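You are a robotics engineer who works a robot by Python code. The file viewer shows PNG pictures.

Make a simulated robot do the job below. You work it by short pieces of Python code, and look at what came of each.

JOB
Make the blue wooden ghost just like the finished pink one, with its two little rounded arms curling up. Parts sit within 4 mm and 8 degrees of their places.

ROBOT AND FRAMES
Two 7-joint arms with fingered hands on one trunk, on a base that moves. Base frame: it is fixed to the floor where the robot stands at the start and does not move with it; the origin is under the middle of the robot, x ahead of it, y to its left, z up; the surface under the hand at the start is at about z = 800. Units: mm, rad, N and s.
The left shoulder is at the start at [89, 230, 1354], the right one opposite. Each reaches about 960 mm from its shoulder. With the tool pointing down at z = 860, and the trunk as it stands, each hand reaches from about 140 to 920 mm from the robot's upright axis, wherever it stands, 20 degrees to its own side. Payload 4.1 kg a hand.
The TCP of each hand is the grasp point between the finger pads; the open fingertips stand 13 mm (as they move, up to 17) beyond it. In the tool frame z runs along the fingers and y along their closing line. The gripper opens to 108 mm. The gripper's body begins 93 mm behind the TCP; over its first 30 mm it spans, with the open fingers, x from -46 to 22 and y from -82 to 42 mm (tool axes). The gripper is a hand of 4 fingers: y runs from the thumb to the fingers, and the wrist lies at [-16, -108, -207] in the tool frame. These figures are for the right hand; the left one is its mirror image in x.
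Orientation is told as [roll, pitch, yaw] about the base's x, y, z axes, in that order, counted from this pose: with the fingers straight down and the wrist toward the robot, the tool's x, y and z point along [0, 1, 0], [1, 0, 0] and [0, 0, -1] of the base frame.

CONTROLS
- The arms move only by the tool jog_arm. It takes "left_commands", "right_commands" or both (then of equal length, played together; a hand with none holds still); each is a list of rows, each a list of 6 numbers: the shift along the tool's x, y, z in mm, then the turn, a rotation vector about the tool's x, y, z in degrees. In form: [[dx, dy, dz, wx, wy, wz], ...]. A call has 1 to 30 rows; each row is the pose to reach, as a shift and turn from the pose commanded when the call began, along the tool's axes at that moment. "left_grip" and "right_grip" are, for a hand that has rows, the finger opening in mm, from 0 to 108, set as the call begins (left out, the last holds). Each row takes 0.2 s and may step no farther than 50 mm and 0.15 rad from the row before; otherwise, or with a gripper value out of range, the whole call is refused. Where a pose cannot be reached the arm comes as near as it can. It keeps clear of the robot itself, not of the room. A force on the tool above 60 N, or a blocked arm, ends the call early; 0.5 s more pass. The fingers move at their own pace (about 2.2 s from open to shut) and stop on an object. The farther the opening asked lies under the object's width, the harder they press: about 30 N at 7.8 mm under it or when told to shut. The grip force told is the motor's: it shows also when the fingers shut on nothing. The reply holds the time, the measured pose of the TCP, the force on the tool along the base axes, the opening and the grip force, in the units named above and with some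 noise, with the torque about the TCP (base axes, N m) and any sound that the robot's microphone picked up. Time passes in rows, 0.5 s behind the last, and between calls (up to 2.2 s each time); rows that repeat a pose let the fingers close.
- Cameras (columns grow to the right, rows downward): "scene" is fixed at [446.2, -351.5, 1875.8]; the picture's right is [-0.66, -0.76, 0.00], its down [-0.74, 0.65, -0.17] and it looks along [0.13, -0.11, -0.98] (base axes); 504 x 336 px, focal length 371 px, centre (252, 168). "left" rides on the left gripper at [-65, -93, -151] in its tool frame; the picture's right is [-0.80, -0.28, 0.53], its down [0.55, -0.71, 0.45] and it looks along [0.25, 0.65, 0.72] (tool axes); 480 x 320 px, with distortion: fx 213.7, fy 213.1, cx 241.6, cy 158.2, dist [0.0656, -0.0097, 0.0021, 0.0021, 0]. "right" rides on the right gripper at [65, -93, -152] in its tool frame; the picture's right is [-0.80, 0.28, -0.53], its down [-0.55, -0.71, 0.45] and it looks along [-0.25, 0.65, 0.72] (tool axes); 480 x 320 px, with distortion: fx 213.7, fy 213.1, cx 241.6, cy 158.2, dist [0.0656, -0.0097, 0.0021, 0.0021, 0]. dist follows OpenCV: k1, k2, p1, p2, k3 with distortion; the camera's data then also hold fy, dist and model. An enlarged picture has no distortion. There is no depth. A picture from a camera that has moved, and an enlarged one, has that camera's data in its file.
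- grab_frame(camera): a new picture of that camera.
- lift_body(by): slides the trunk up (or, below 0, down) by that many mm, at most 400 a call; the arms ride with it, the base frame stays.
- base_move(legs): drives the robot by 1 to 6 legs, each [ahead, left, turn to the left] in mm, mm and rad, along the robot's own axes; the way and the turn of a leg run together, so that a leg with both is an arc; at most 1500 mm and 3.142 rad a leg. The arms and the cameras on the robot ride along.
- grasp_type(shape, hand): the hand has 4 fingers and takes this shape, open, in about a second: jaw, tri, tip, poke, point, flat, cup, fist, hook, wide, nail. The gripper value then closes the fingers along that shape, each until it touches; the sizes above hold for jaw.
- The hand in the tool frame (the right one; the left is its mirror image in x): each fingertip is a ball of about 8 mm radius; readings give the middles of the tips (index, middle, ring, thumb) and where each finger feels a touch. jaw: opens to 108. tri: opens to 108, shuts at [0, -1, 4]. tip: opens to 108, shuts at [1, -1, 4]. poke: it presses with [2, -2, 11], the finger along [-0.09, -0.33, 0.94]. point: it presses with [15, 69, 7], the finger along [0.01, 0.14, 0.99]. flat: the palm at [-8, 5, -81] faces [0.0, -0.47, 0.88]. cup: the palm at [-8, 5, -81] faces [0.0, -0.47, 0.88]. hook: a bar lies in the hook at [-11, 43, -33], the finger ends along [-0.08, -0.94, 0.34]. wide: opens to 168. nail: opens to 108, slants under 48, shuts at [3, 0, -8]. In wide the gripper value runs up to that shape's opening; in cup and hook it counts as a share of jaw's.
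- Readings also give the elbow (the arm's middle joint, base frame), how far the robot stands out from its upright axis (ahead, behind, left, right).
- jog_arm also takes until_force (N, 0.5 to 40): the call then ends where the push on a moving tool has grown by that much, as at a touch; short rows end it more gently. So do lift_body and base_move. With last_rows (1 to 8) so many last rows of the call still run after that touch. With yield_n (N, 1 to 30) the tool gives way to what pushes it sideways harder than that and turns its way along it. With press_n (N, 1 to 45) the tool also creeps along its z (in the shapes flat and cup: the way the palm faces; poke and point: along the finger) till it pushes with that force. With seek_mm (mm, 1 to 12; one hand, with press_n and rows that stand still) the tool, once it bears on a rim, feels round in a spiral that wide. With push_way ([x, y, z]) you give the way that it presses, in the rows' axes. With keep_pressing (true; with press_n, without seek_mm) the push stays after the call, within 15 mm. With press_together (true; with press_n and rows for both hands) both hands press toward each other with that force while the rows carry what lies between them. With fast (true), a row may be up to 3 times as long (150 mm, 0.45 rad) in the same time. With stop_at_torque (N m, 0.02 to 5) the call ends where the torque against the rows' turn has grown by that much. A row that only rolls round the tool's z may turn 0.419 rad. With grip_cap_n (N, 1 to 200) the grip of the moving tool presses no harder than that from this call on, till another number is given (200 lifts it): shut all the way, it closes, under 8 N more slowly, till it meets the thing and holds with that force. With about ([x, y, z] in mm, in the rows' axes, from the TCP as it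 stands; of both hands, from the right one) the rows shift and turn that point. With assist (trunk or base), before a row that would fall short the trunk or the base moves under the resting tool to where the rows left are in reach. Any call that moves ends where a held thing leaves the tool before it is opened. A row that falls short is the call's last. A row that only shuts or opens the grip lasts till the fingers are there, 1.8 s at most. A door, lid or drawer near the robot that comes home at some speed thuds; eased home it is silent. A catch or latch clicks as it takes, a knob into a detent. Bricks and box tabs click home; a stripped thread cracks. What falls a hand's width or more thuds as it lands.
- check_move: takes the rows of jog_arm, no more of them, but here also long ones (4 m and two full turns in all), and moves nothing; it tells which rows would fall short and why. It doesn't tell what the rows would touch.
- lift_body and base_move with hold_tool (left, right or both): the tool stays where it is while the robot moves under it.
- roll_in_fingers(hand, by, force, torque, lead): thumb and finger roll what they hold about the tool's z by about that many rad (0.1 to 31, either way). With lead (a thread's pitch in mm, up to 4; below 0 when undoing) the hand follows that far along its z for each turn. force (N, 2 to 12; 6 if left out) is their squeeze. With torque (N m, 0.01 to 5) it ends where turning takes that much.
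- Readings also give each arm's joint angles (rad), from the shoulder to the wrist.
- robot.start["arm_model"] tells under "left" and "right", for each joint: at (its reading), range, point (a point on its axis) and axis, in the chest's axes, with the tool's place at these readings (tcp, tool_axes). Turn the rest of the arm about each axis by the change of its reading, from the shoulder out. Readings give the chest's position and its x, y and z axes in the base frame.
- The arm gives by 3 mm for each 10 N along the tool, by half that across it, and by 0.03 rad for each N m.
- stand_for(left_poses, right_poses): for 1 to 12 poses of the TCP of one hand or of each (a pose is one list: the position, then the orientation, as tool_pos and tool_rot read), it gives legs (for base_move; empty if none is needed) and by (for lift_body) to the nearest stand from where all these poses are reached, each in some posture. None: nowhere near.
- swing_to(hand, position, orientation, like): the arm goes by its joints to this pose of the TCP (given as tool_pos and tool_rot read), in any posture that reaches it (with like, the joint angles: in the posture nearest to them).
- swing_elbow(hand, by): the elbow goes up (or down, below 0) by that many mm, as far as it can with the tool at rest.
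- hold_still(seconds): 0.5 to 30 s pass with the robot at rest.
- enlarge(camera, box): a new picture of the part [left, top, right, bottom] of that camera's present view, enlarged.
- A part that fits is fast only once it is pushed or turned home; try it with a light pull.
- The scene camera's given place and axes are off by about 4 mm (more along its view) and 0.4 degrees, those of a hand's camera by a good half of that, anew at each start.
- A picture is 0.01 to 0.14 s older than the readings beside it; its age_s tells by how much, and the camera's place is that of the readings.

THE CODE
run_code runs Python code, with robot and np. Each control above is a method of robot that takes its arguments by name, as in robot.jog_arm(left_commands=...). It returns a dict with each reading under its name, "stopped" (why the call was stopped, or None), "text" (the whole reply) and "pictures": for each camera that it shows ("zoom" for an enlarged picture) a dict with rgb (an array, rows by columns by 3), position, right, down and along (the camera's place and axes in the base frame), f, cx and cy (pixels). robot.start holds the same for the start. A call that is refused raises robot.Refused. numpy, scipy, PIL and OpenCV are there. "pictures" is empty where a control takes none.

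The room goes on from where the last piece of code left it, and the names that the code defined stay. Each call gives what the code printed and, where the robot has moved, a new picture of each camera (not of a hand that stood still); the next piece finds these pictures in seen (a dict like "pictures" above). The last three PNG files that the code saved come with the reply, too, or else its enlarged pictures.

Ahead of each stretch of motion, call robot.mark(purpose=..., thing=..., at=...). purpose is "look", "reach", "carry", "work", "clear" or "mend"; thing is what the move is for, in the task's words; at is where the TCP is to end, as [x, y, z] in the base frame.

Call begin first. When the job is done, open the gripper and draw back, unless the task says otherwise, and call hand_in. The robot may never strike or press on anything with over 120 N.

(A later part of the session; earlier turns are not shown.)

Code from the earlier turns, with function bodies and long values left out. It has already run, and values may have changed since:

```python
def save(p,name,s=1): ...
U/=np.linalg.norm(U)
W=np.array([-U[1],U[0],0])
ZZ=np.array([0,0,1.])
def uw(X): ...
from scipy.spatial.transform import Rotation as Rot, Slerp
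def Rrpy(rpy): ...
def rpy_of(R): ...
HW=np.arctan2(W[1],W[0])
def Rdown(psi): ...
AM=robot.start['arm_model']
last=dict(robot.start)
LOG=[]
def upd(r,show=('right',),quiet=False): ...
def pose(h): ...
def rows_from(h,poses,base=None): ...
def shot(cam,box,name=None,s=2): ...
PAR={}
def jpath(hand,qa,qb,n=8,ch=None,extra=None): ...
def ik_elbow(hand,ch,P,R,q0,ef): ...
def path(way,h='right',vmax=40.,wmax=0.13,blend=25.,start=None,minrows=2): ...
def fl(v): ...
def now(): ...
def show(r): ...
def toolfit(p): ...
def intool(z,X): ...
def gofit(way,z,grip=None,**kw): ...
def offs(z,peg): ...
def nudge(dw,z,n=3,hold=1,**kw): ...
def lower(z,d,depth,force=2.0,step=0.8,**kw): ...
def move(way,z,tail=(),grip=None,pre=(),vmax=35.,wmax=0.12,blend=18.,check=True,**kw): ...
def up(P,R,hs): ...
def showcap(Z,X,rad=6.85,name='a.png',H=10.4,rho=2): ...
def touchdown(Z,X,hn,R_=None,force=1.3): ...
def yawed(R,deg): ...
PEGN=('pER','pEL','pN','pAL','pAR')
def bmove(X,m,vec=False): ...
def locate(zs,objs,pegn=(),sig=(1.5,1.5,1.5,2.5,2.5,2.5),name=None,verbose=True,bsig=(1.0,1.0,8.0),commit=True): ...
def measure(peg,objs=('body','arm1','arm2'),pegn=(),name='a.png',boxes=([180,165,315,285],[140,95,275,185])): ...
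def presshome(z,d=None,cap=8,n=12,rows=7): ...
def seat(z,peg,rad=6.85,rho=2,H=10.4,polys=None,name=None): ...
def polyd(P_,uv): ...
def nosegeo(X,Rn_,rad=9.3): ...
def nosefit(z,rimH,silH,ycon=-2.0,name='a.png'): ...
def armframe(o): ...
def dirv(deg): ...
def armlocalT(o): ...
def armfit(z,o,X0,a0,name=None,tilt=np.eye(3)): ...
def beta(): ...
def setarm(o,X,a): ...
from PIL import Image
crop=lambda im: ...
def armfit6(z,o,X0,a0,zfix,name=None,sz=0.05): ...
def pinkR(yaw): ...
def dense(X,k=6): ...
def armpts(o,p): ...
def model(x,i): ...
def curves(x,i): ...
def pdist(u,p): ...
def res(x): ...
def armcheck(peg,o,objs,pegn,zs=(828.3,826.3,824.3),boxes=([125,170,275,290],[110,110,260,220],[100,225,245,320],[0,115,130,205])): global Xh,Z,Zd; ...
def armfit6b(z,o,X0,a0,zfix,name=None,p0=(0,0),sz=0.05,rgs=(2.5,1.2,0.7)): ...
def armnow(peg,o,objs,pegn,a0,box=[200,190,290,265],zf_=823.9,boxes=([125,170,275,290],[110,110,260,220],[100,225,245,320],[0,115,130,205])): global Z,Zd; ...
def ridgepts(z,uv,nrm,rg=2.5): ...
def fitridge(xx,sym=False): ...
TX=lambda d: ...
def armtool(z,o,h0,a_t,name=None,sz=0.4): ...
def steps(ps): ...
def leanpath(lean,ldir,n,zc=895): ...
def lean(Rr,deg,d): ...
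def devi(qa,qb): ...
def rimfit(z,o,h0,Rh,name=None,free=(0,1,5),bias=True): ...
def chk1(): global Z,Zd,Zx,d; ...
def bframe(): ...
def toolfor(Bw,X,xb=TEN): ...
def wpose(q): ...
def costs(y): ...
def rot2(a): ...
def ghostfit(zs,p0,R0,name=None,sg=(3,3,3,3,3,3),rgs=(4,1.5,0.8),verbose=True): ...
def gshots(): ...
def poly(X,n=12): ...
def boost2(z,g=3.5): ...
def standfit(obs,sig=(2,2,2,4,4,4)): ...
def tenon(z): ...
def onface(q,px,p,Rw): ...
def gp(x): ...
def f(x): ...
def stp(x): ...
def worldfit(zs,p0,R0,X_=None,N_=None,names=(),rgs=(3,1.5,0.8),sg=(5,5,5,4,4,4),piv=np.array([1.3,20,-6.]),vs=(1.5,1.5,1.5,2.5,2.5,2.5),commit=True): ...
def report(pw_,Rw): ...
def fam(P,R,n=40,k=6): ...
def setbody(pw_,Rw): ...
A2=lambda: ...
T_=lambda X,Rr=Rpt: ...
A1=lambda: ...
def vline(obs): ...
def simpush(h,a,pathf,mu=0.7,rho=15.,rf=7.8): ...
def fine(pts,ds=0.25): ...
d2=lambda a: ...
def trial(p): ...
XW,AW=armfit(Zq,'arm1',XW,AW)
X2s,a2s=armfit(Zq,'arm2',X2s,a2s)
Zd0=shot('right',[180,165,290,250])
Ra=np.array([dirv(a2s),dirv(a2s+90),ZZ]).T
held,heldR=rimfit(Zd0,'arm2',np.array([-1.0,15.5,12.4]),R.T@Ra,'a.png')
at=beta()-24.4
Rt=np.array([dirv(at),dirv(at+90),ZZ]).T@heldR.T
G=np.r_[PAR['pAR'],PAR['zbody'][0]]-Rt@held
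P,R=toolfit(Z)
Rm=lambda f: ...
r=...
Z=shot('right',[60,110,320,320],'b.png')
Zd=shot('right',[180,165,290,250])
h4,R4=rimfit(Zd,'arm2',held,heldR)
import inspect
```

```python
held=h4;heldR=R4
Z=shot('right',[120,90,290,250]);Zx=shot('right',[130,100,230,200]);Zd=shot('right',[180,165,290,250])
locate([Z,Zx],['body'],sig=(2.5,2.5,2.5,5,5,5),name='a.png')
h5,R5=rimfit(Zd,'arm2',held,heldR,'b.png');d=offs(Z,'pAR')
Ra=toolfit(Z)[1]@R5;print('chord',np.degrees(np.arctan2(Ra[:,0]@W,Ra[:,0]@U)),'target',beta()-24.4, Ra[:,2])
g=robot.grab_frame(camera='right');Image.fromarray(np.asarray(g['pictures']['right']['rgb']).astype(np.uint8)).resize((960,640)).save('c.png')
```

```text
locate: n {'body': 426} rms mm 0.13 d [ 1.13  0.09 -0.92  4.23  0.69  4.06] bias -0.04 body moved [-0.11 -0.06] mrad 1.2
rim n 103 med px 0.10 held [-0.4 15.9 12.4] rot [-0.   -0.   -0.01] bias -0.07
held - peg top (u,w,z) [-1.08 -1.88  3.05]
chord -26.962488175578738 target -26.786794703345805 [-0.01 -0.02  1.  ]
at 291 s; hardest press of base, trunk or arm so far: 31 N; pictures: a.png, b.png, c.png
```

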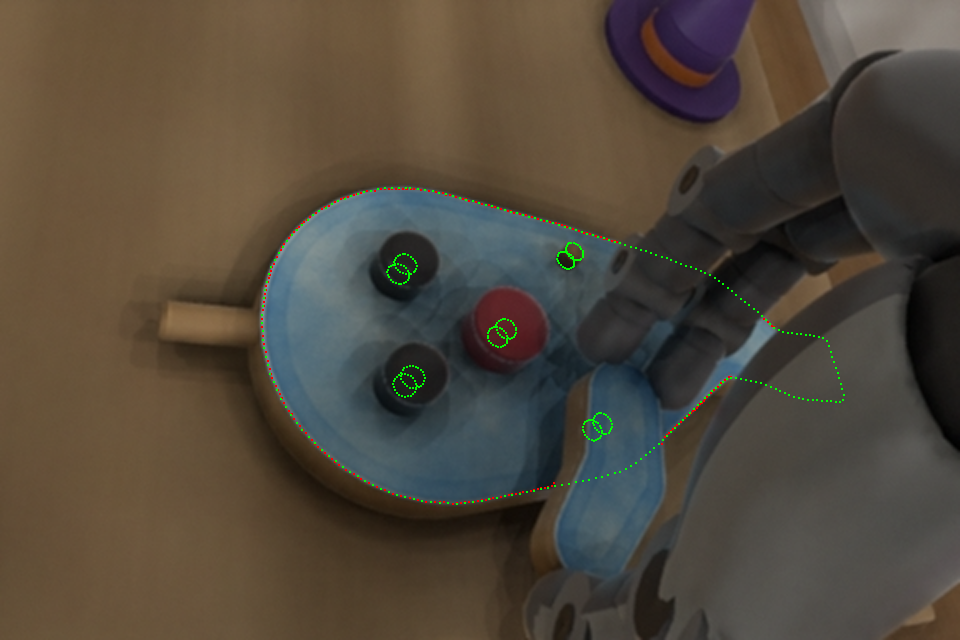

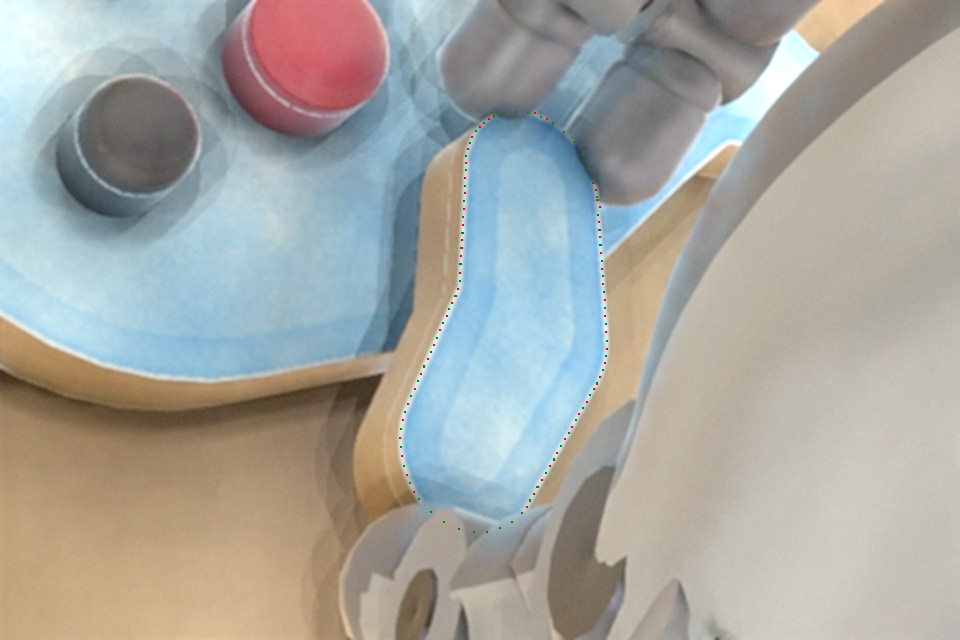

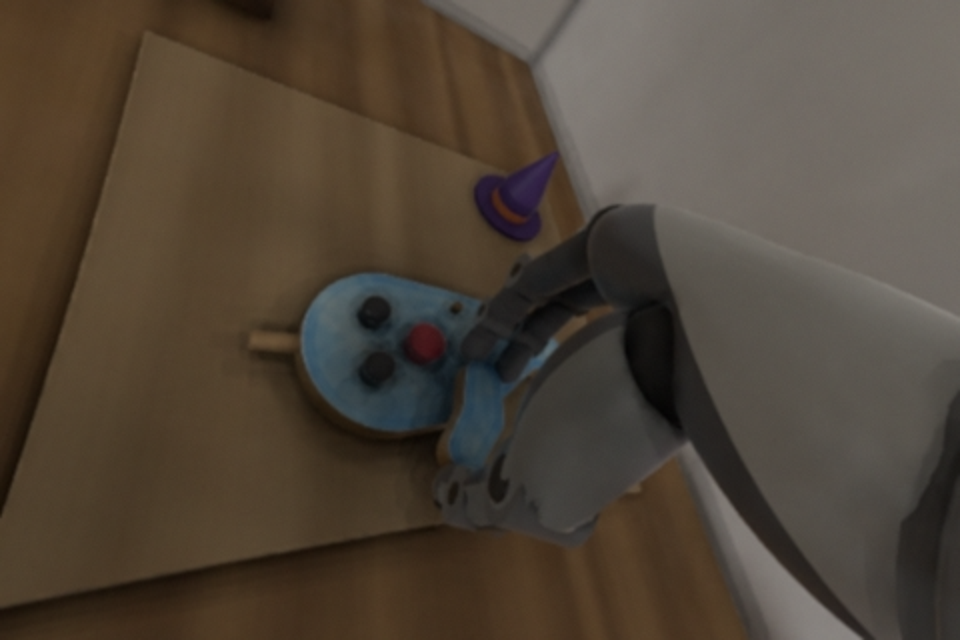

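```python
held,heldR=h5,R5
at=beta()-24.4; Rt=np.array([dirv(at),dirv(at+90),ZZ]).T@heldR.T; G=np.r_[PAR['pAR'],823.56]-Rt@held
print(uw(G),uw(toolfit(Z)[0]))
robot.mark(purpose='mend',thing='right arm of the ghost onto its peg',at=[float(v) for v in G])
r=move([],Z,pre=up(G,Rt,[7.6,7.3,6.3,5.4,4.7,4.0,3.3,2.6,1.9,1.2,0.5,-0.2,-1]),check=False,until_force=1.6)
def chk2():
    global Z,Zx,Zd,d,h5,R5
    Z=shot('right',[120,90,290,250]);Zx=shot('right',[130,100,230,200]);Zd=shot('right',[180,165,290,250])
    locate([Z,Zx],['body'],sig=(2.5,2.5,2.5,5,5,5))
    h5,R5=rimfit(Zd,'arm2',held,heldR,'b.png');d=offs(Z,'pAR')
    Ra=toolfit(Z)[1]@R5;print('chord',np.degrees(np.arctan2(Ra[:,0]@W,Ra[:,0]@U)),'target',beta()-24.4)
chk2()
```

```text
[-92.83 892.79 835.75] [-93.77 890.99 843.43]
t 294.2 stopped: None
  right uwz [-91.24 893.23 832.5 ] rp [-0.52 -0.52] psi 57.6 F [ 0.05 -0.28  0.4 ] M [ 0.02  0.02 -0.01] w 47.2 gf 3.1
   q [ 0.71  1.37 -1.38  2.16  0.3  -0.76  1.34] elb [ 324.  861. 1178.]
  extra {'right_touch': [[6.2, 25.6, 3.5], [-5.8, 24.3, 4.3], None, [-2.0, -25.6, 3.2]], "right joints allow a turn about the tool's z of": [1.92, -0.698], 'hardest press of base, trunk or arm so far': '31 N', 'stops so far': 2}
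   cam-tool uwz [-93.44 893.28 832.62] rp [-0.57 -0.53] psi 57.78 tips [10.2, 30.6, 4.8] [-3.3, -33.3, 3.0]
locate: n {'body': 436} rms mm 0.11 d [ 0.69  0.2  -1.51  3.18  1.56  3.43] bias -0.04 body moved [-0.14  0.03] mrad 2.6
rim n 108 med px 0.11 held [-0.6  16.06 12.4 ] rot [ 0.    0.   -0.29] bias -0.01
held - peg top (u,w,z) [ 0.02  0.34 -6.23]
chord -27.27574331350739 target -26.640579738338186
at 294 s; hardest press of base, trunk or arm so far: 31 N; pictures: scene, right, b.png
```

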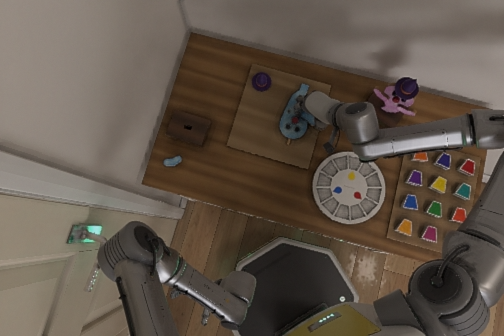

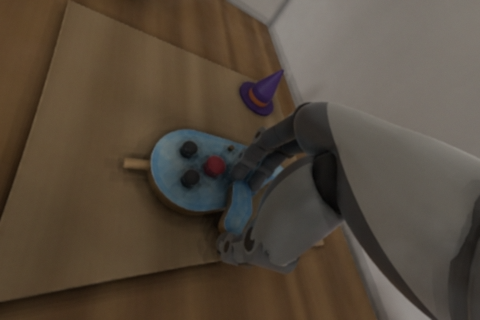

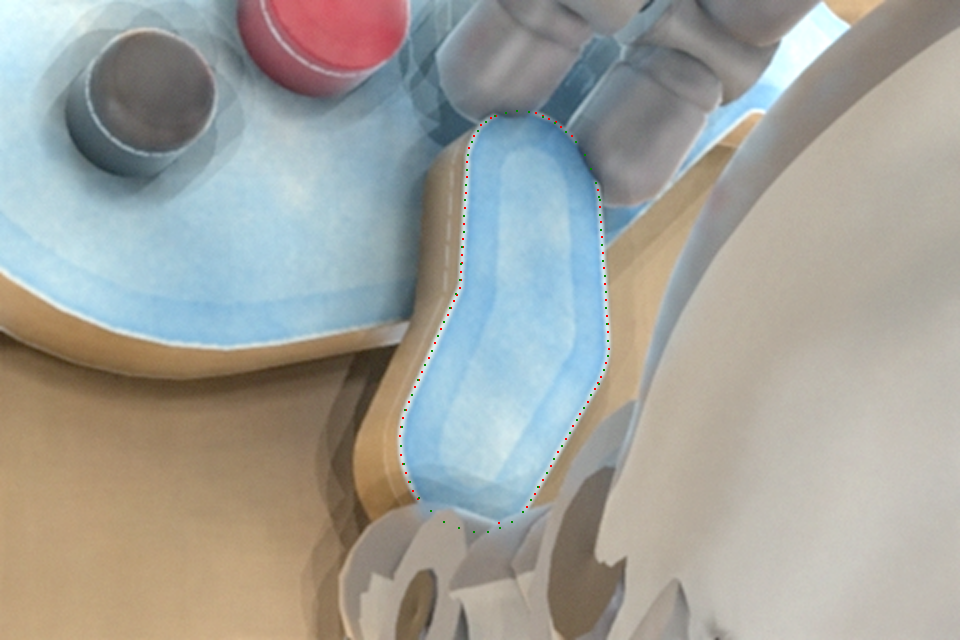

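```python
for i,L in enumerate(LOG):
    if 'right_tool_pos' in L:
        p=uw(np.array(L['right_tool_pos']))
        if 815<p[2]<842 and -160<p[0]<-60 and L['t']>120:
            rp=np.array(L['right_tool_rot'])
            print(i,L['t'],p,'psi %.1f'%((np.degrees(rp[2]-HW)+180)%360-180),np.degrees(rp[:2]).round(1),uw(np.array(L['right_wrist_force'])),L['right_gripper_width'],L['right_grasp_force'],L.get('stopped'),{k:v for k,v in L.items() if 'heard' in k or 'sound' in k})
```

```text
60 120.6 [-126.98  881.55  831.1 ] psi 80.2 [ 0. -3.] [-0.72  0.01 14.  ] 0.0 11.5 None {'heard': 'snap'}
74 147.8 [-91.92 901.59 836.9 ] psi -11.4 [0.  0.6] [0.64 0.05 0.1 ] 16.0 2.4 stopped in row 9 (right hand): the force on the tool changed by as much as was asked; the commanded pose now lies on the row's line, as far along as the tool got {}
75 150.5 [-92.   901.65 832.5 ] psi -11.4 [0.1 0.5] [-0.56 -0.46  0.3 ] 16.0 2.6 None {}
76 151.5 [-92.54 902.63 833.  ] psi -13.5 [-3.7  0. ] [-0.23 -0.69  2.4 ] 16.1 2.4 None {}
94 196.4 [-128.63  862.76  820.7 ] psi -96.5 [-0.2 -0.6] [-0.56 -0.46  1.7 ] 94.3 0.1 stopped in row 18 (right hand): the force on the tool changed by as much as was asked; the commanded pose now lies on the row's line, as far along as the tool got {}
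95 198.0 [-128.07  862.87  821.  ] psi -96.7 [-0.1 -0.2] [ 1.39 -0.1   2.8 ] 76.8 9.5 None {}
96 198.5 [-128.65  862.9   820.5 ] psi -96.7 [-0.1 -0.2] [ 1.51 -0.8   2.9 ] 72.3 12.0 None {}
111 239.3 [-130.04  861.43  830.5 ] psi -96.1 [2.8 0.5] [ 0.18  0.97 -0.2 ] 72.7 11.2 None {}
112 241.6 [-128.45  863.37  821.8 ] psi -96.1 [2.8 0.4] [ 0.19 -0.25  0.2 ] 72.4 12.1 stopped in row 9 (right hand): the force on the tool changed by as much as was asked; the commanded pose now lies on the row's line, as far along as the tool got {}
128 291.3 [-92.15 889.97 841.7 ] psi 57.6 [ 0.5 -0.9] [0.83 0.15 0.1 ] 47.2 2.3 None {}
129 294.2 [-91.24 893.23 832.5 ] psi 57.6 [-0.5 -0.5] [ 0.05 -0.28  0.4 ] 47.2 3.1 None {}
at 294 s; hardest press of base, trunk or arm so far: 31 N; pictures: none, as the robot has not moved
```

```python
for i,L in enumerate(LOG[76:94],76):
    if 'right_tool_pos' in L:
        p=uw(np.array(L['right_tool_pos']));rp=np.array(L['right_tool_rot'])
        print(i,L['t'],p,'psi %.1f'%((np.degrees(rp[2]-HW)+180)%360-180),np.degrees(rp[:2]).round(1),uw(np.array(L['right_wrist_force'])),L['right_gripper_width'],L['right_grasp_force'],(L.get('stopped') or '')[:20],{k:v for k,v in L.items() if 'heard' in k or 'sound' in k})
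for i,L in enumerate(LOG[61:76],61):
    if 'right_tool_pos' in L:
        p=uw(np.array(L['right_tool_pos']));rp=np.array(L['right_tool_rot'])
        print(i,L['t'],p,'psi %.1f'%((np.degrees(rp[2]-HW)+180)%360-180),np.degrees(rp[:2]).round(1),uw(np.array(L['right_wrist_force'])),L['right_gripper_width'],L['right_grasp_force'],(L.get('stopped') or '')[:20],{k:v for k,v in L.items() if 'heard' in k or 'sound' in k})
```

```text
76 151.5 [-92.54 902.63 833.  ] psi -13.5 [-3.7  0. ] [-0.23 -0.69  2.4 ] 16.1 2.4  {}
77 154.5 [-95.14 908.91 849.2 ] psi -11.7 [-0.3  0. ] [-0.83  0.21  0.4 ] 32.4 0.0  {}
78 155.8 [-85.39 909.48 850.4 ] psi -11.7 [0.4 0.5] [-0.78 -0.07  0.2 ] 6.7 0.1  {}
79 159.4 [-102.53  913.15  843.3 ] psi -11.7 [0.4 0.5] [-0.55  0.26 -0.4 ] 0.2 11.8  {}
80 161.1 [-101.04  912.85  842.2 ] psi -11.7 [0.4 0.5] [-0.17 -0.25  1.7 ] 0.2 12.0  {'heard': 'snap'}
81 165.2 [-221.16  908.06  840.2 ] psi 84.8 [ 0. -1.] [0.15 0.75 0.3 ] 59.4 0.1  {}
82 168.1 [-219.44  908.45  820.9 ] psi 86.1 [-0.3 -1. ] [-0.67 -0.27 -0.2 ] 60.5 0.1 stopped in row 12 (r {}
83 170.1 [-219.31  906.17  820.6 ] psi 86.1 [-0.3 -1. ] [ 0.3  -0.09  2.6 ] 46.2 2.2  {}
84 171.5 [-218.43  908.85  835.8 ] psi 86.1 [-0.3 -1. ] [ 0.38 -0.87  0.5 ] 46.0 2.3  {}
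85 173.0 [-232.46  900.3   883.1 ] psi 92.3 [-5.2 -8.8] [ 0.59  0.32 -1.3 ] 46.0 2.7  {}
86 177.7 [-175.91  877.85  887.3 ] psi -82.0 [-7.7  5.9] [-0.08  0.42 -0.2 ] 45.2 2.4  {}
87 180.8 [-167.59  899.45  845.2 ] psi -72.0 [-0.1 -1.1] [-0.42 -0.08  0.2 ] 45.2 2.0  {}
88 183.7 [-167.65  899.36  833.5 ] psi -71.6 [-0.2 -1. ] [ 0.22 -0.03  0.7 ] 45.2 2.9  {}
89 184.7 [-168.51  899.71  833.2 ] psi -71.6 [-0.1 -1. ] [-0.83  0.21  2.2 ] 45.2 2.7  {}
90 185.9 [-167.52  899.03  833.3 ] psi -71.4 [-0.1  0.6] [0.03 0.22 3.6 ] 45.3 3.3  {}
91 187.6 [-167.85  898.9   833.2 ] psi -71.5 [-0.2 -0.1] [0.31 0.27 9.9 ] 44.2 6.1  {}
92 189.1 [-166.86  898.58  831.2 ] psi -71.3 [ 0.5 -2. ] [-0.06  1.5   8.6 ] 45.3 8.3  {'heard': 'snap'}
93 192.1 [-127.7   860.06  857.3 ] psi -96.1 [-0.3  0.1] [-0.02  0.5  -0.8 ] 58.4 0.0  {}
61 122.7 [-219.11  837.54  852.5 ] psi 94.7 [ 0.  -0.1] [ 0.72 -0.37  0.  ] 0.0 12.0  {}
62 124.0 [-219.33  837.58  852.4 ] psi 94.6 [ 0.  -0.1] [0.26 0.55 0.1 ] 99.6 0.0  {}
63 126.4 [-219.78  835.34  832.3 ] psi 97.4 [ 0.2 -0.1] [-0.29  0.81  0.1 ] 30.5 0.1  {}
64 128.5 [-218.6   838.29  821.5 ] psi 97.9 [ 0.2 -1.4] [ 0.16 -0.11  0.9 ] 31.9 0.1 stopped in row 8 (ri {}
65 130.0 [-219.68  837.94  823.7 ] psi 97.9 [ 0.2 -1.4] [-0.07 -1.16  1.3 ] 15.5 3.1  {}
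66 131.2 [-219.6   838.25  820.5 ] psi 97.9 [ 0.1 -1.4] [1.17 0.65 2.9 ] 15.4 3.5  {}
67 133.2 [-201.75  847.93  864.8 ] psi 74.9 [ 0.3 -1.4] [ 0.28  0.41 -0.1 ] 2.8 0.0 stopped in row 8 (ri {}
68 134.9 [-216.75  845.03  832.8 ] psi 75.6 [-0.1 -1.5] [-0.55  0.62  0.5 ] 28.6 0.0  {}
69 136.8 [-214.46  847.46  821.4 ] psi 76.0 [ 0.1 -1.7] [-1.23 -0.37  1.2 ] 33.9 0.1 stopped in row 7 (ri {}
70 138.0 [-214.5   846.52  820.9 ] psi 76.2 [ 0.  -1.3] [0.73 0.71 3.8 ] 33.7 0.0  {}
71 139.7 [-216.5  846.8  821.3] psi 76.2 [0.2 0.3] [-1.42 -0.48  5.4 ] 16.3 2.6  {}
72 141.2 [-215.5  844.9  832.2] psi 76.2 [0.2 0.2] [-0.42 -0.08 -0.3 ] 16.0 2.0  {}
73 145.4 [-91.41 901.97 844.8 ] psi -13.3 [0.1 0.3] [-0.28 -0.05  0.1 ] 16.0 2.3  {}
74 147.8 [-91.92 901.59 836.9 ] psi -11.4 [0.  0.6] [0.64 0.05 0.1 ] 16.0 2.4 stopped in row 9 (ri {}
75 150.5 [-92.   901.65 832.5 ] psi -11.4 [0.1 0.5] [-0.56 -0.46  0.3 ] 16.0 2.6  {}
at 294 s; hardest press of base, trunk or arm so far: 31 N; pictures: none, as the robot has not moved
```

```python
robot.mark(purpose='work',thing='right arm of the ghost, press onto its peg',at=[float(v) for v in pose('right')[0]-[0,0,1.5]])
r=upd(robot.jog_arm(right_commands=[[0,0,0,0,0,0]]*2+[[0,0,0,-2.2*f,0,0] for f in (.25,.5,.75,1,1)],about=[0,28,8],press_n=10,right_grip=0,grip_cap_n=8));show(r)
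chk2()
```

```text
t 295.8 stopped: None
  right uwz [-93.69 892.85 830.5 ] rp [-0.57 -2.81] psi 57.8 F [ 1.68 -0.91  8.9 ] M [-0.02 -0.02 -0.01] w 44.5 gf 8.3
   q [ 0.67  1.36 -1.35  2.15  0.23 -0.74  1.37] elb [ 328.  854. 1170.]
  extra {'right_touch': [[9.7, 27.2, 8.2], [-7.2, 23.5, 4.0], None, [-1.6, -26.3, 3.4]], "right joints allow a turn about the tool's z of": [1.92, -5.934], 'heard': 'snap', 'hardest press of base, trunk or arm so far': '31 N', 'stops so far': 2}
   cam-tool uwz [-94.03 893.82 831.52] rp [-0.63 -2.79] psi 57.84 tips [10.4, 28.4, 3.5] [-3.0, -31.3, 2.8]
locate: n {'body': 428} rms mm 0.11 d [ 0.15  0.48 -1.52  3.43  1.08  1.58] bias -0.03 body moved [-0.17  0.1 ] mrad -0.6
rim n 100 med px 0.20 held [-1.19 16.44 12.4 ] rot [-0.   -0.01  0.31] bias 0.04
held - peg top (u,w,z) [-0.68  0.56 -7.13]
chord -26.51234442988843 target -26.675004728709197
at 296 s; hardest press of base, trunk or arm so far: 31 N; pictures: scene, b.png
```

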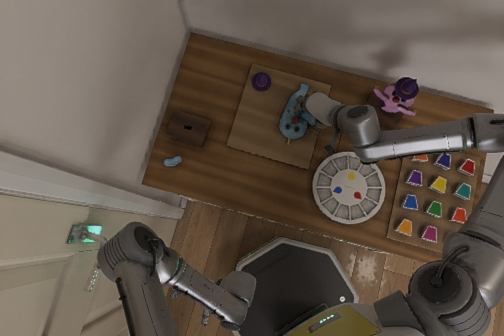

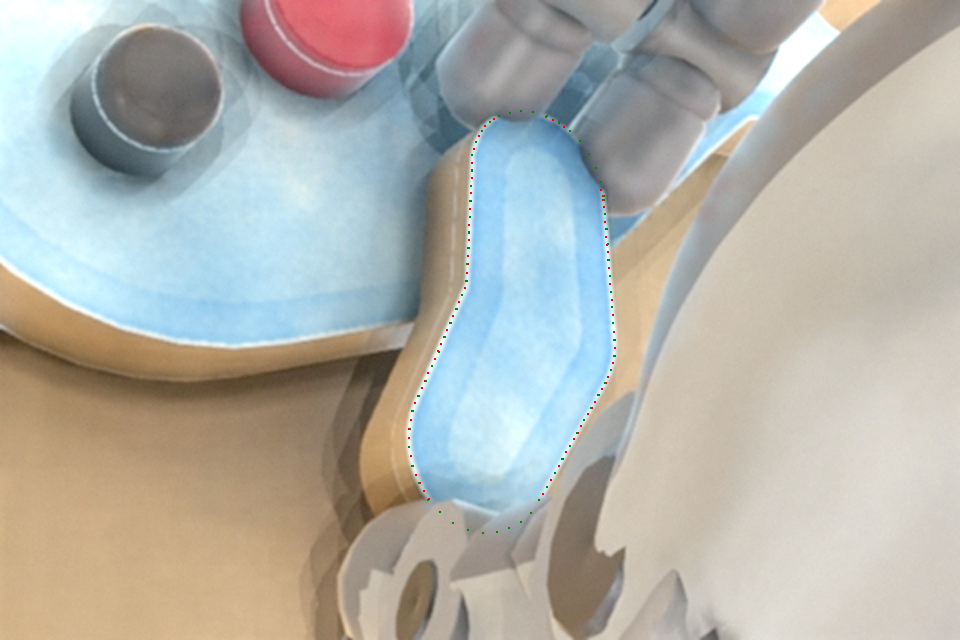

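```python
print(PEGN,{n:intool(Z,np.r_[PAR[n],828]).round(1) for n in PEGN})
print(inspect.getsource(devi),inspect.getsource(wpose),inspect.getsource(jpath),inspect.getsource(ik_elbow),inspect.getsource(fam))
Rp=Rdown(AW+85.7)@TX(-0.8);hl=np.array([0.4,17.7,12.5]);Gp=XW-Rp@hl;print(uw(Gp),AW)
P0,R0=pose('right')
rel=up(P0,R0,[2,3,3.3,6])
way=[(P0+[0,0,45],R0),(Gp+[0,0,75]+30*U+10*W,Rp),(Gp+[0,0,17],Rp)]
ps=rel+path(way,'right',40,0.13,25,start=rel[-1]);rows=rows_from('right',ps);print(len(rows));print(robot.check_move(right_commands=rows)['text'])
zs=shot('scene',[140,120,220,180],'a.png',2)
```

```text
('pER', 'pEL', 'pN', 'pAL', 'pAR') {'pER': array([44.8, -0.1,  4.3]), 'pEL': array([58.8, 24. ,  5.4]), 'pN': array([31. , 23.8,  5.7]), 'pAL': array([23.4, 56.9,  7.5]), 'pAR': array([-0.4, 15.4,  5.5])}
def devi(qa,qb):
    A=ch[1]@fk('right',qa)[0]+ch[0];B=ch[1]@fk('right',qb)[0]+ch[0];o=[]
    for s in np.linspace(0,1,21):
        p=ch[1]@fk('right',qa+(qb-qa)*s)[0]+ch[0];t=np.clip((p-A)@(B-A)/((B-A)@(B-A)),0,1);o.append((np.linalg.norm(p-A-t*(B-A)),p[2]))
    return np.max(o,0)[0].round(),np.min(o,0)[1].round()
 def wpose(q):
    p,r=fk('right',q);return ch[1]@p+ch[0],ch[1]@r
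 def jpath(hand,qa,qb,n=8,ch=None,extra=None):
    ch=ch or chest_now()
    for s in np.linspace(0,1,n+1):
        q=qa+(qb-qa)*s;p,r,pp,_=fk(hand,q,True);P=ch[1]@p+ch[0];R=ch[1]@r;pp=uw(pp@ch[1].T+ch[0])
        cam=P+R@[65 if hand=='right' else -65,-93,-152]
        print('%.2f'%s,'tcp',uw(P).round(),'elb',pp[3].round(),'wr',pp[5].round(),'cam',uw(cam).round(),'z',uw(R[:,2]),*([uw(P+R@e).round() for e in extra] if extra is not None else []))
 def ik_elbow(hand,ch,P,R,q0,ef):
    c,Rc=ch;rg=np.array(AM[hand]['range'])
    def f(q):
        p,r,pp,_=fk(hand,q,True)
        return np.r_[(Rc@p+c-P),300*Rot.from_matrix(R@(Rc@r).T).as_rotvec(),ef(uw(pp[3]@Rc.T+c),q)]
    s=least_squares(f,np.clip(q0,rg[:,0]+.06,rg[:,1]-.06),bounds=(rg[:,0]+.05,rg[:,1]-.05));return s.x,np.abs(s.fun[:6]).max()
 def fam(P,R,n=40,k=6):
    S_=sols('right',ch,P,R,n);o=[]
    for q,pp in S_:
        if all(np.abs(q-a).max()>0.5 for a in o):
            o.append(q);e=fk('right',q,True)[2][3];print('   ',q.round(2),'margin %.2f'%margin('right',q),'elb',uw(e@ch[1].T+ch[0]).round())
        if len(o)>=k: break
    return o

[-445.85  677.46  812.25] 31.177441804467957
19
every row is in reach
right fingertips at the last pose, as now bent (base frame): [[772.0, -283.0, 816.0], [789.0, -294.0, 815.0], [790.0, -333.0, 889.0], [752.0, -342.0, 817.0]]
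at 296 s; hardest press of base, trunk or arm so far: 31 N; pictures: scene, a.png
```

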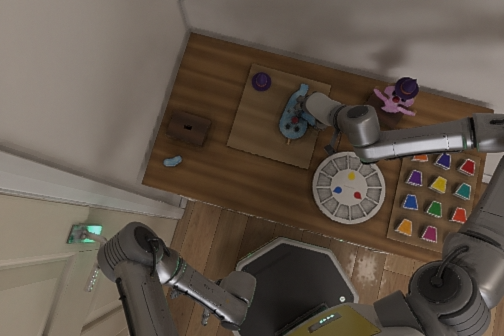

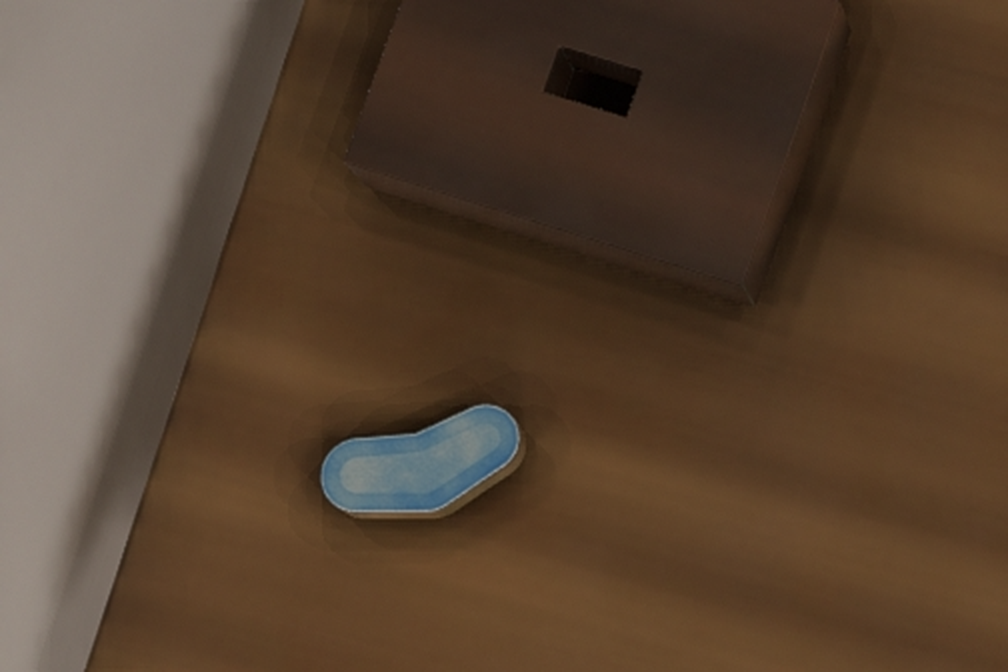

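```python
robot.mark(purpose='mend',thing='left arm of the ghost, fallen on the table: reach for it',at=[float(v) for v in Gp+[0,0,17]])
r=upd(robot.jog_arm(right_commands=rows,right_grip=61));show(r)
Z=shot('right',[130,110,320,290]);locate([Z],['arm1'],sig=(3,3,2,4,4,4),name='a.png')
print(intool(Z,XW))
zs=shot('scene',[250,65,350,155],'b.png',1)
```

```text
t 300.8 stopped: None
  right uwz [-453.09  691.27  820.6 ] rp [3.09 0.34] psi 114.5 F [ 0.55 -0.62 -0.6 ] M [0.04 0.02 0.  ] w 62.2 gf 0.1
   q [ 1.33  0.47 -1.64  1.45  1.44 -0.51  0.09] elb [ -55.  815. 1168.]
  extra {"right joints allow a turn about the tool's z of": [0.0, 0.0], 'heard': 'pop', 'hardest press of base, trunk or arm so far': '31 N', 'stops so far': 2}
   cam-tool uwz [-453.16  690.83  820.02] rp [3.38 3.29] psi 112.39 tips [10.2, 39.1, 3.7] [-3.9, -39.5, 3.1]
locate: n {'arm1': 140} rms mm 0.14 d [-0.6   0.72  1.65 -1.96 -2.68 -2.52] bias -0.17 body moved [0. 0.] mrad 0.0
[15.44 17.   18.51]
at 301 s; hardest press of base, trunk or arm so far: 31 N; pictures: scene, right, a.png, b.png
```

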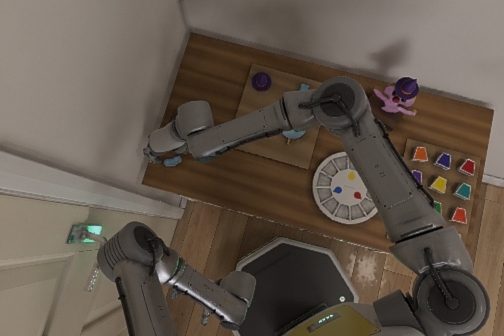

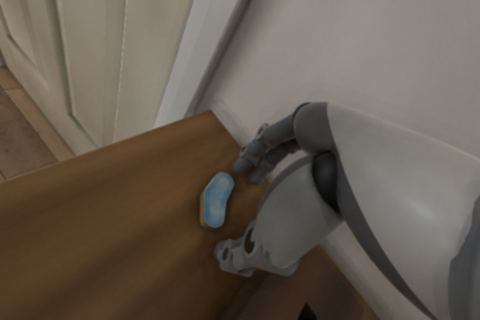

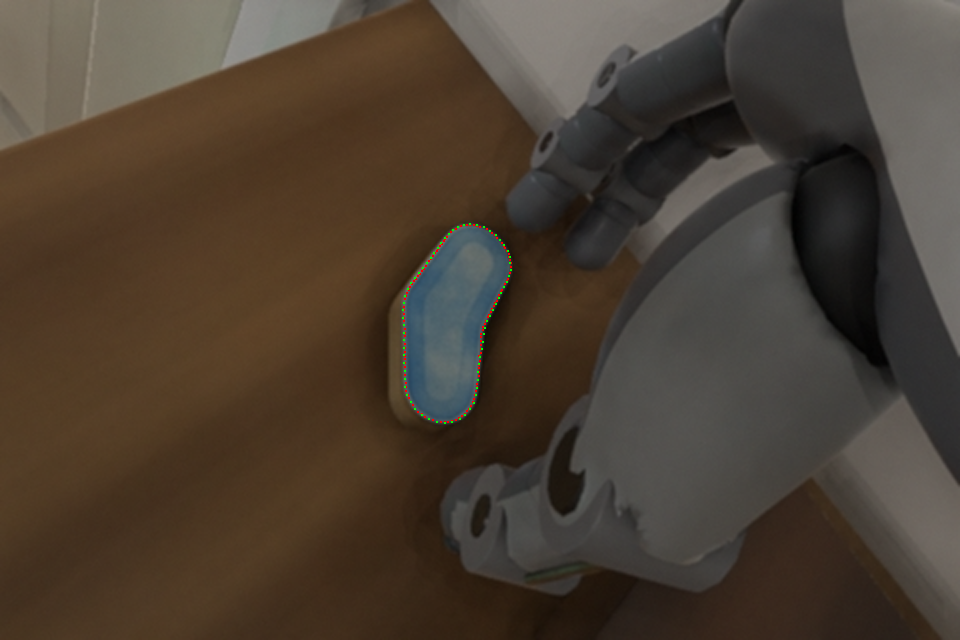

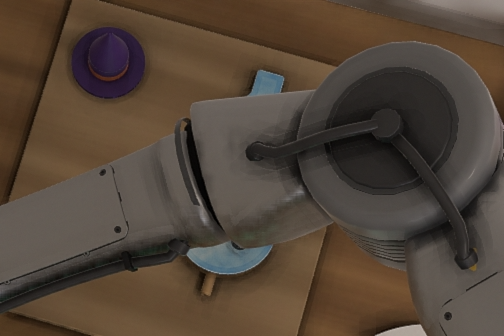

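```python
print(r['text'][:2500])
print(np.array(AM['right']['range']).round(2))
zs=shot('scene',[275,75,335,150]);save(boost2(zs,1.8),'a.png',2)
g=robot.grab_frame(camera='left');Image.fromarray(np.asarray(g['pictures']['left']['rgb']).astype(np.uint8)).resize((960,640)).save('c.png')
```

```text
t: 300.8
left_tool_pos: [395.5, -55.7, 680.9]
left_tool_rot: [0.939, 0.287, 0.153]
left_wrist_force: [0.6, 0.3, -1.0]
left_moment: [0.01, -0.01, -0.04]
left_gripper_width: 107.3
left_grasp_force: 0.0
left_shape: jaw
left_fingertips: [[-9.0, 61.1, 4.1], [10.5, 61.5, 3.9], [28.4, 62.0, -0.1], [6.9, -60.6, 2.5]]
left_joint angles: [1.234, 0.199, -2.527, 2.155, 1.073, -1.602, 2.478]
left_elbow: [576.2, -124.2, 1081.0]
right_tool_pos: [765.3, -312.2, 820.6]
right_tool_rot: [0.054, 0.006, 1.03]
right_wrist_force: [-0.8, 0.2, -0.6]
right_moment: [-0.02, -0.04, 0.0]
right_gripper_width: 62.2
right_grasp_force: 0.1
right_shape: tri
right_fingertips: [[10.2, 39.1, 3.7], [-9.9, 38.2, 4.9], [-27.1, -8.3, -59.5], [-3.9, -39.5, 3.1]]
right_joint angles: [1.333, 0.473, -1.637, 1.449, 1.435, -0.508, 0.087]
right_elbow: [507.2, -640.0, 1168.5]
right joints allow a turn about the tool's z of: [0.0, 0.0]
trunk travel left (down, up): [-735.0, 205.0]
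robot x, y, heading: [101.8, -265.8, -0.178]
stands out: [722.0, 289.0, 309.0, 373.0]
chest position: [108.8, -270.2, 1229.3]
chest axes: [[0.9847, -0.174, -0.0043], [0.174, 0.9848, 0.0], [0.0042, -0.0007, 1.0]]
heard: pop
hardest press of base, trunk or arm so far: 31 N
stops so far: 2
[[-1.15  2.97]
 [-0.4   2.57]
 [-2.57  2.57]
 [ 0.03  2.51]
 [-2.86  2.86]
 [-2.01  2.01]
 [-3.    3.  ]]
at 301 s; hardest press of base, trunk or arm so far: 31 N; pictures: a.png, c.png
```

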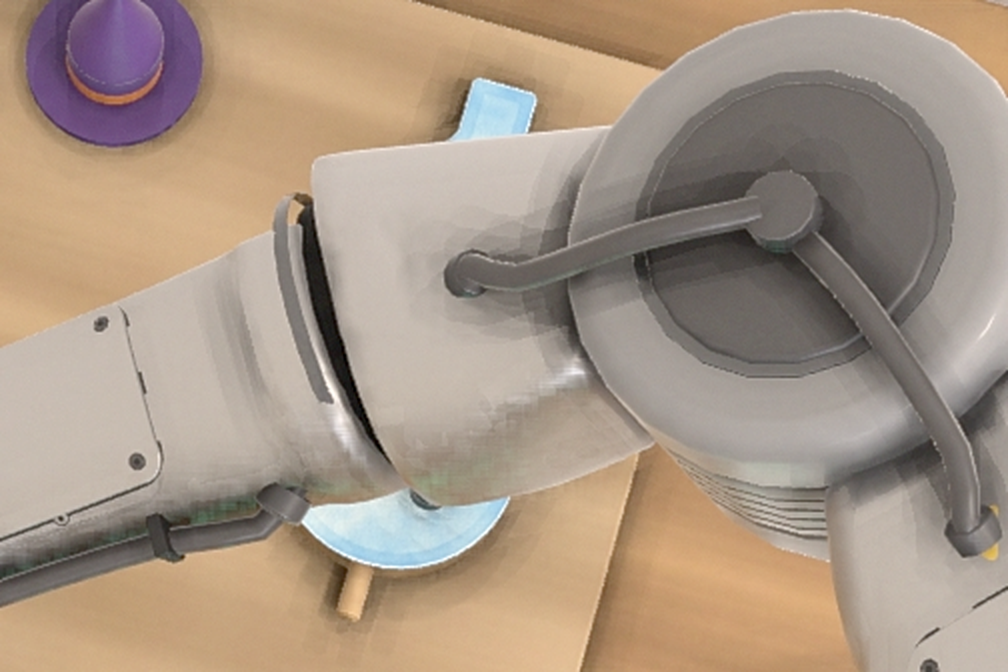

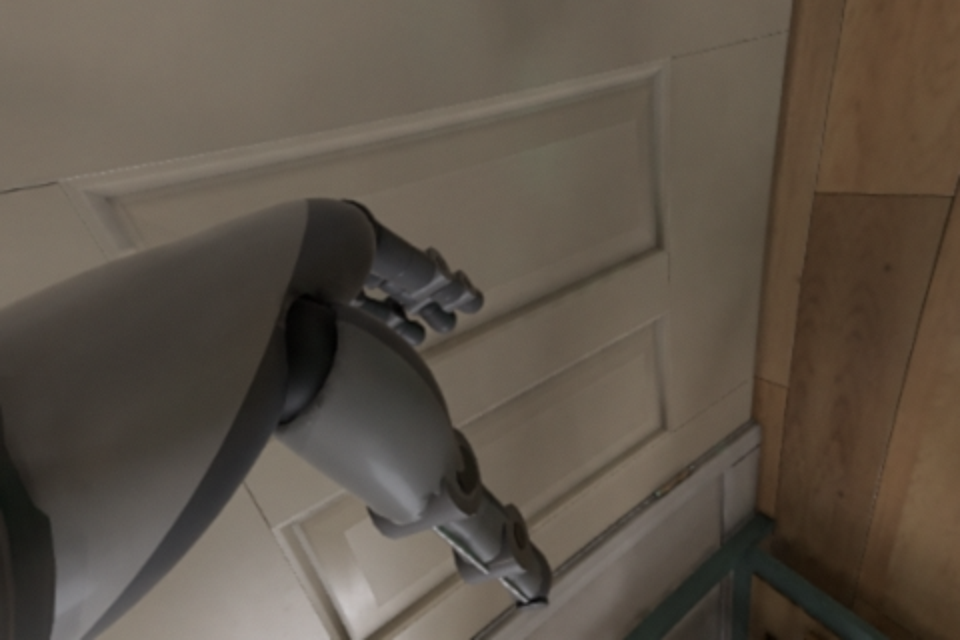

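```python
c=robot.check_move(right_commands=[[0,0,0,0,0,0]]);print(c['text'])
Pc,Rc=now();print(uw(Pc),np.degrees(rpy_of(Rc)),np.degrees(HW))
for t in last['right_fingertips']: print((Pc+Rc@t).round(1))
Z=shot('right',[130,110,320,290]);locate([Z],['arm1'],sig=(3,3,2,4,4,4));print(uw(toolfit(Z)[0]),intool(Z,XW))
Pc,Rc=toolfit(Z)
ps=path([(Gp+[0,0,10],Rp)],'right',12,0.05,5,start=(Pc,Rc))+up(Gp,Rp,[5,0,-3])
c=robot.check_move(right_commands=rows_from('right',ps,(Pc,Rc)));print(c['text'])
for t in last['right_fingertips']: print((Gp-[0,0,3]+Rp@t).round(1))
```

```text
every row is in reach
right fingertips at the last pose, as now bent (base frame): [[777.0, -275.0, 816.0], [794.0, -286.0, 815.0], [788.0, -335.0, 878.0], [749.0, -349.0, 817.0]]
[-453.16  690.83  820.02] [ 3.38  3.29 56.96] -55.43537706577842
[ 776.2 -272.9  816.6]
[ 793.  -284.   814.4]
[ 786.9 -334.1  878.1]
[ 748.  -347.6  817. ]
locate: n {'arm1': 140} rms mm 0.15 d [-0.62  0.73  1.78 -2.01 -2.66 -2.43] bias -0.17 body moved [0. 0.] mrad 0.0
[-453.21  690.91  817.75] [15.47 16.94 18.4 ]
every row is in reach
right fingertips at the last pose, as now bent (base frame): [[762.0, -267.0, 808.0], [779.0, -278.0, 808.0], [771.0, -327.0, 871.0], [737.0, -342.0, 807.0]]
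[ 761.3 -265.7  806.1]
[ 778.5 -276.1  804.9]
[ 770.9 -325.9  868.6]
[ 736.1 -341.4  805.6]
at 301 s; hardest press of base, trunk or arm so far: 31 N; pictures: scene, 805_zoom.png
```

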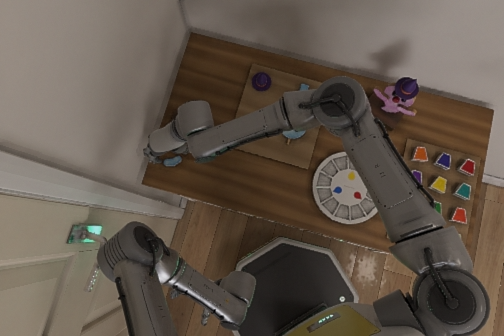

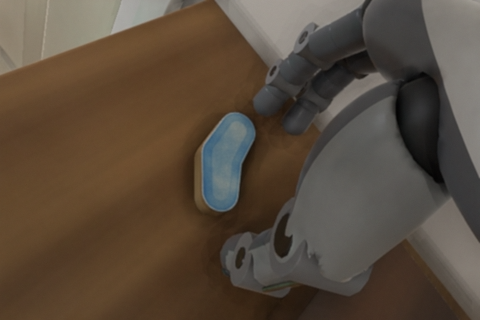

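```python
import types
for n,f in list(globals().items()):
    if isinstance(f,types.FunctionType) and f.__globals__ is globals():
        def names(c):
            s=set(c.co_names)
            for k in c.co_consts:
                if isinstance(k,types.CodeType): s|=names(k)
            return s
        u=names(f.__code__)&{'R0','P0','rel','way','ps','rows','c','Pc','Rc','t','zs','g','at','Ra','G','Rt','L','p','rp','i','n','d','f','r','Gp','Rp','hl'}
        if u: print(n,u)
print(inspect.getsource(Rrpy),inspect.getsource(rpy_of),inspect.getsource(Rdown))
print(np.array(rows[:5]).round(2))
```

```text
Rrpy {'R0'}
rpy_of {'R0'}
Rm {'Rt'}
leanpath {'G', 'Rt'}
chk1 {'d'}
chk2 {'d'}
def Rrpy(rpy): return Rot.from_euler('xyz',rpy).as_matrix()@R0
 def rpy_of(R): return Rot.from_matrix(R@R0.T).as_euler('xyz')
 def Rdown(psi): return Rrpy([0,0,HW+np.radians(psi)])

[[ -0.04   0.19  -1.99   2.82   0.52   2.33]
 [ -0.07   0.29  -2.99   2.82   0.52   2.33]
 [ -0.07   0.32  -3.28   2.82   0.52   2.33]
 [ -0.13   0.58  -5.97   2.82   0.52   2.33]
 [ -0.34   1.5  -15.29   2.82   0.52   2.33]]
at 301 s; hardest press of base, trunk or arm so far: 31 N; pictures: none, as the robot has not moved
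```

```python
R0=np.array([[0,1,0],[1,0,0],[0,0,-1.]]).T
print(Rrpy([0,0,0]));Pc,Rc=now();print(np.degrees(rpy_of(Rc)),np.degrees(last['right_tool_rot']))
Rp=Rdown(AW+85.7)@TX(-0.8);Gp=XW-Rp@hl
Z=shot('right',[130,110,320,290]);locate([Z],['arm1'],sig=(3,3,2,4,4,4));Pc,Rc=toolfit(Z);print(uw(Pc),uw(Gp))
robot.mark(purpose='mend',thing='left arm of the ghost: grasp it',at=[float(v) for v in Gp])
ps=path([(Gp+[0,0,5.5],Rp)],'right',8,0.03,3,start=(Pc,Rc))+up(Gp,Rp,[3.5,2.5,1.8,1.1,0.4,-0.3,-1,-1.7,-2.4])
r=move([],Z,pre=ps,check=False,until_force=2)
Z=shot('right',[130,110,320,290]);locate([Z],['arm1'],sig=(3,3,2,4,4,4),name='a.png');print(intool(Z,XW))
```

```text
[[ 0.  1.  0.]
 [ 1.  0.  0.]
 [ 0.  0. -1.]]
[ 2.93  0.34 59.13] [ 3.09  0.34 59.01]
locate: n {'arm1': 140} rms mm 0.14 d [-0.62  0.72  1.71 -2.07 -2.63 -2.51] bias -0.17 body moved [0. 0.] mrad 0.0
[-453.17  690.92  817.8 ] [-445.85  677.46  812.25]
t 304.1 stopped: stopped in row 13 (right hand): the force on the tool changed by as much as was asked; the commanded pose now lies on the row's line, as far along as the tool got
  right uwz [-446.69  679.94  813.2 ] rp [-0.29 -0.8 ] psi 116.9 F [-0.46 -1.02  0.8 ] M [ 0.06 -0.03  0.01] w 61.8 gf 0.1
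   q [ 1.32  0.49 -1.68  1.52  1.26 -0.46  0.2 ] elb [ -49.  818. 1164.]
  extra {'right_touch': [None, None, None, [-0.5, -44.2, 13.4]], "right joints allow a turn about the tool's z of": [2.793, 0.0], 'hardest press of base, trunk or arm so far': '31 N', 'stops so far': 2, 'stopped in row 13 (right hand)': "the force on the tool changed by as much as was asked; the commanded pose now lies on the row's line, as far along as the tool got"}
   cam-tool uwz [-446.85  680.01  813.79] rp [-0.28 -0.83] psi 117.08 tips [10.2, 39.1, 3.7] [-3.9, -39.5, 3.1]
locate: n {'arm1': 139} rms mm 0.14 d [-1.36  0.32  0.92 -2.21 -1.43 -0.66] bias -0.10 body moved [0. 0.] mrad 0.0
[ 2.46 18.41 12.21]
at 304 s; hardest press of base, trunk or arm so far: 31 N; pictures: scene, right, a.png
```

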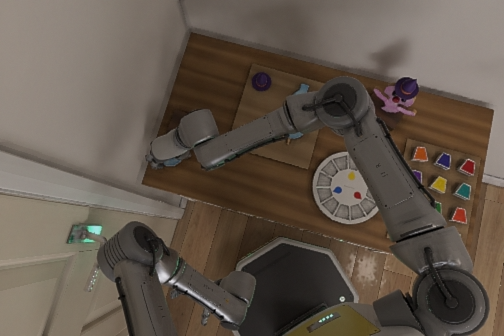

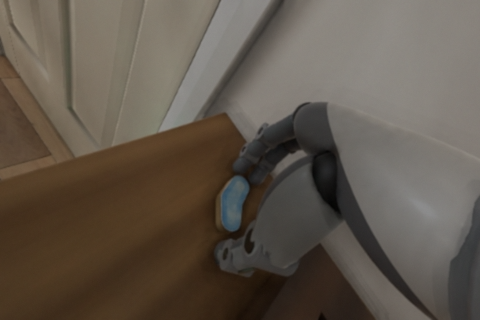

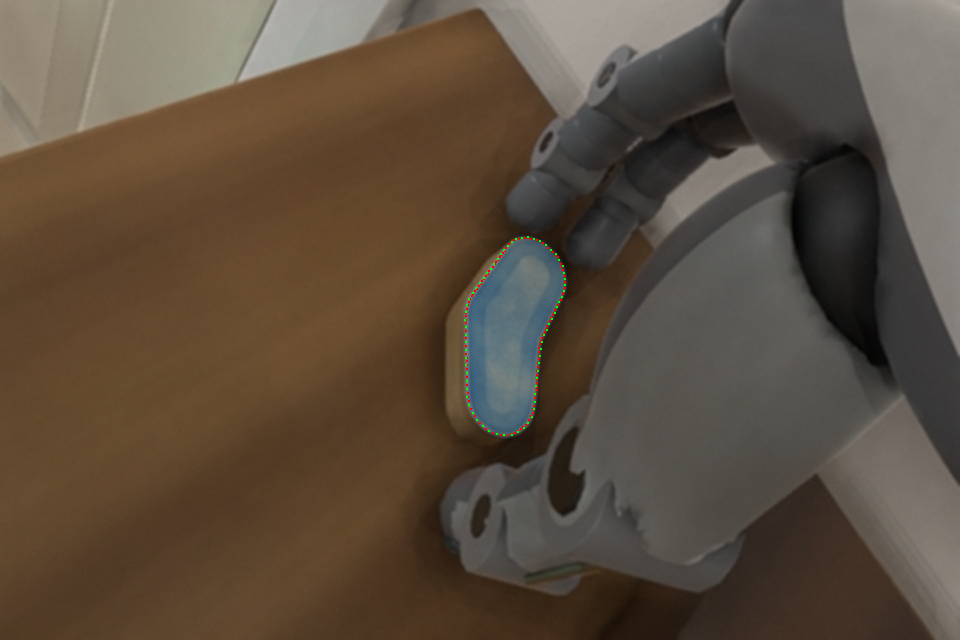

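```python
robot.mark(purpose='mend',thing='left arm of the ghost: grasp it',at=[float(v) for v in Gp])
r=upd(robot.jog_arm(right_commands=[[2.0,0.7,-0.3,0,0,0],[2.0,0.7,0,0,0,0]]+[[2.0,0.7,0.3,0,0,0]]*4,right_grip=0,grip_cap_n=2.5));show(r)
Z=shot('right',[130,110,320,290]);Zd=shot('right',[180,165,290,250])
Pc,Rc=toolfit(Z);heldR=Rc.T@np.array([dirv(AW),dirv(AW+90),ZZ]).T
held,heldR=rimfit(Zd,'arm1',np.array([0.4,17.0,12.4]),heldR,'b.png')
```

```text
t 305.4 stopped: None
  right uwz [-443.79  677.46  812.6 ] rp [-0.11 -0.86] psi 116.9 F [0.73 0.71 1.9 ] M [ 0.06 -0.04 -0.02] w 46.5 gf 2.6
   q [ 1.32  0.49 -1.68  1.52  1.24 -0.46  0.21] elb [ -48.  817. 1161.]
  extra {'left_mean force': [0.2, -0.21, -0.03], 'right_mean force': [0.37, -0.04, 2.16], 'right_touch': [[6.1, 23.6, 4.1], [-6.6, 23.5, 4.0], None, [-1.5, -32.0, 7.3]], "right joints allow a turn about the tool's z of": [2.793, 0.0], 'hardest press of base, trunk or arm so far': '31 N', 'stops so far': 2}
   cam-tool uwz [-446.09  676.44  814.03] rp [-0.28 -0.92] psi 117.03 tips [10.4, 28.2, 4.3] [-2.7, -34.6, 3.0]
rim n 115 med px 0.19 held [-1.85 15.19 12.4 ] rot [-0.    0.   -2.01] bias -0.15
at 305 s; hardest press of base, trunk or arm so far: 31 N; pictures: scene, right, b.png
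```

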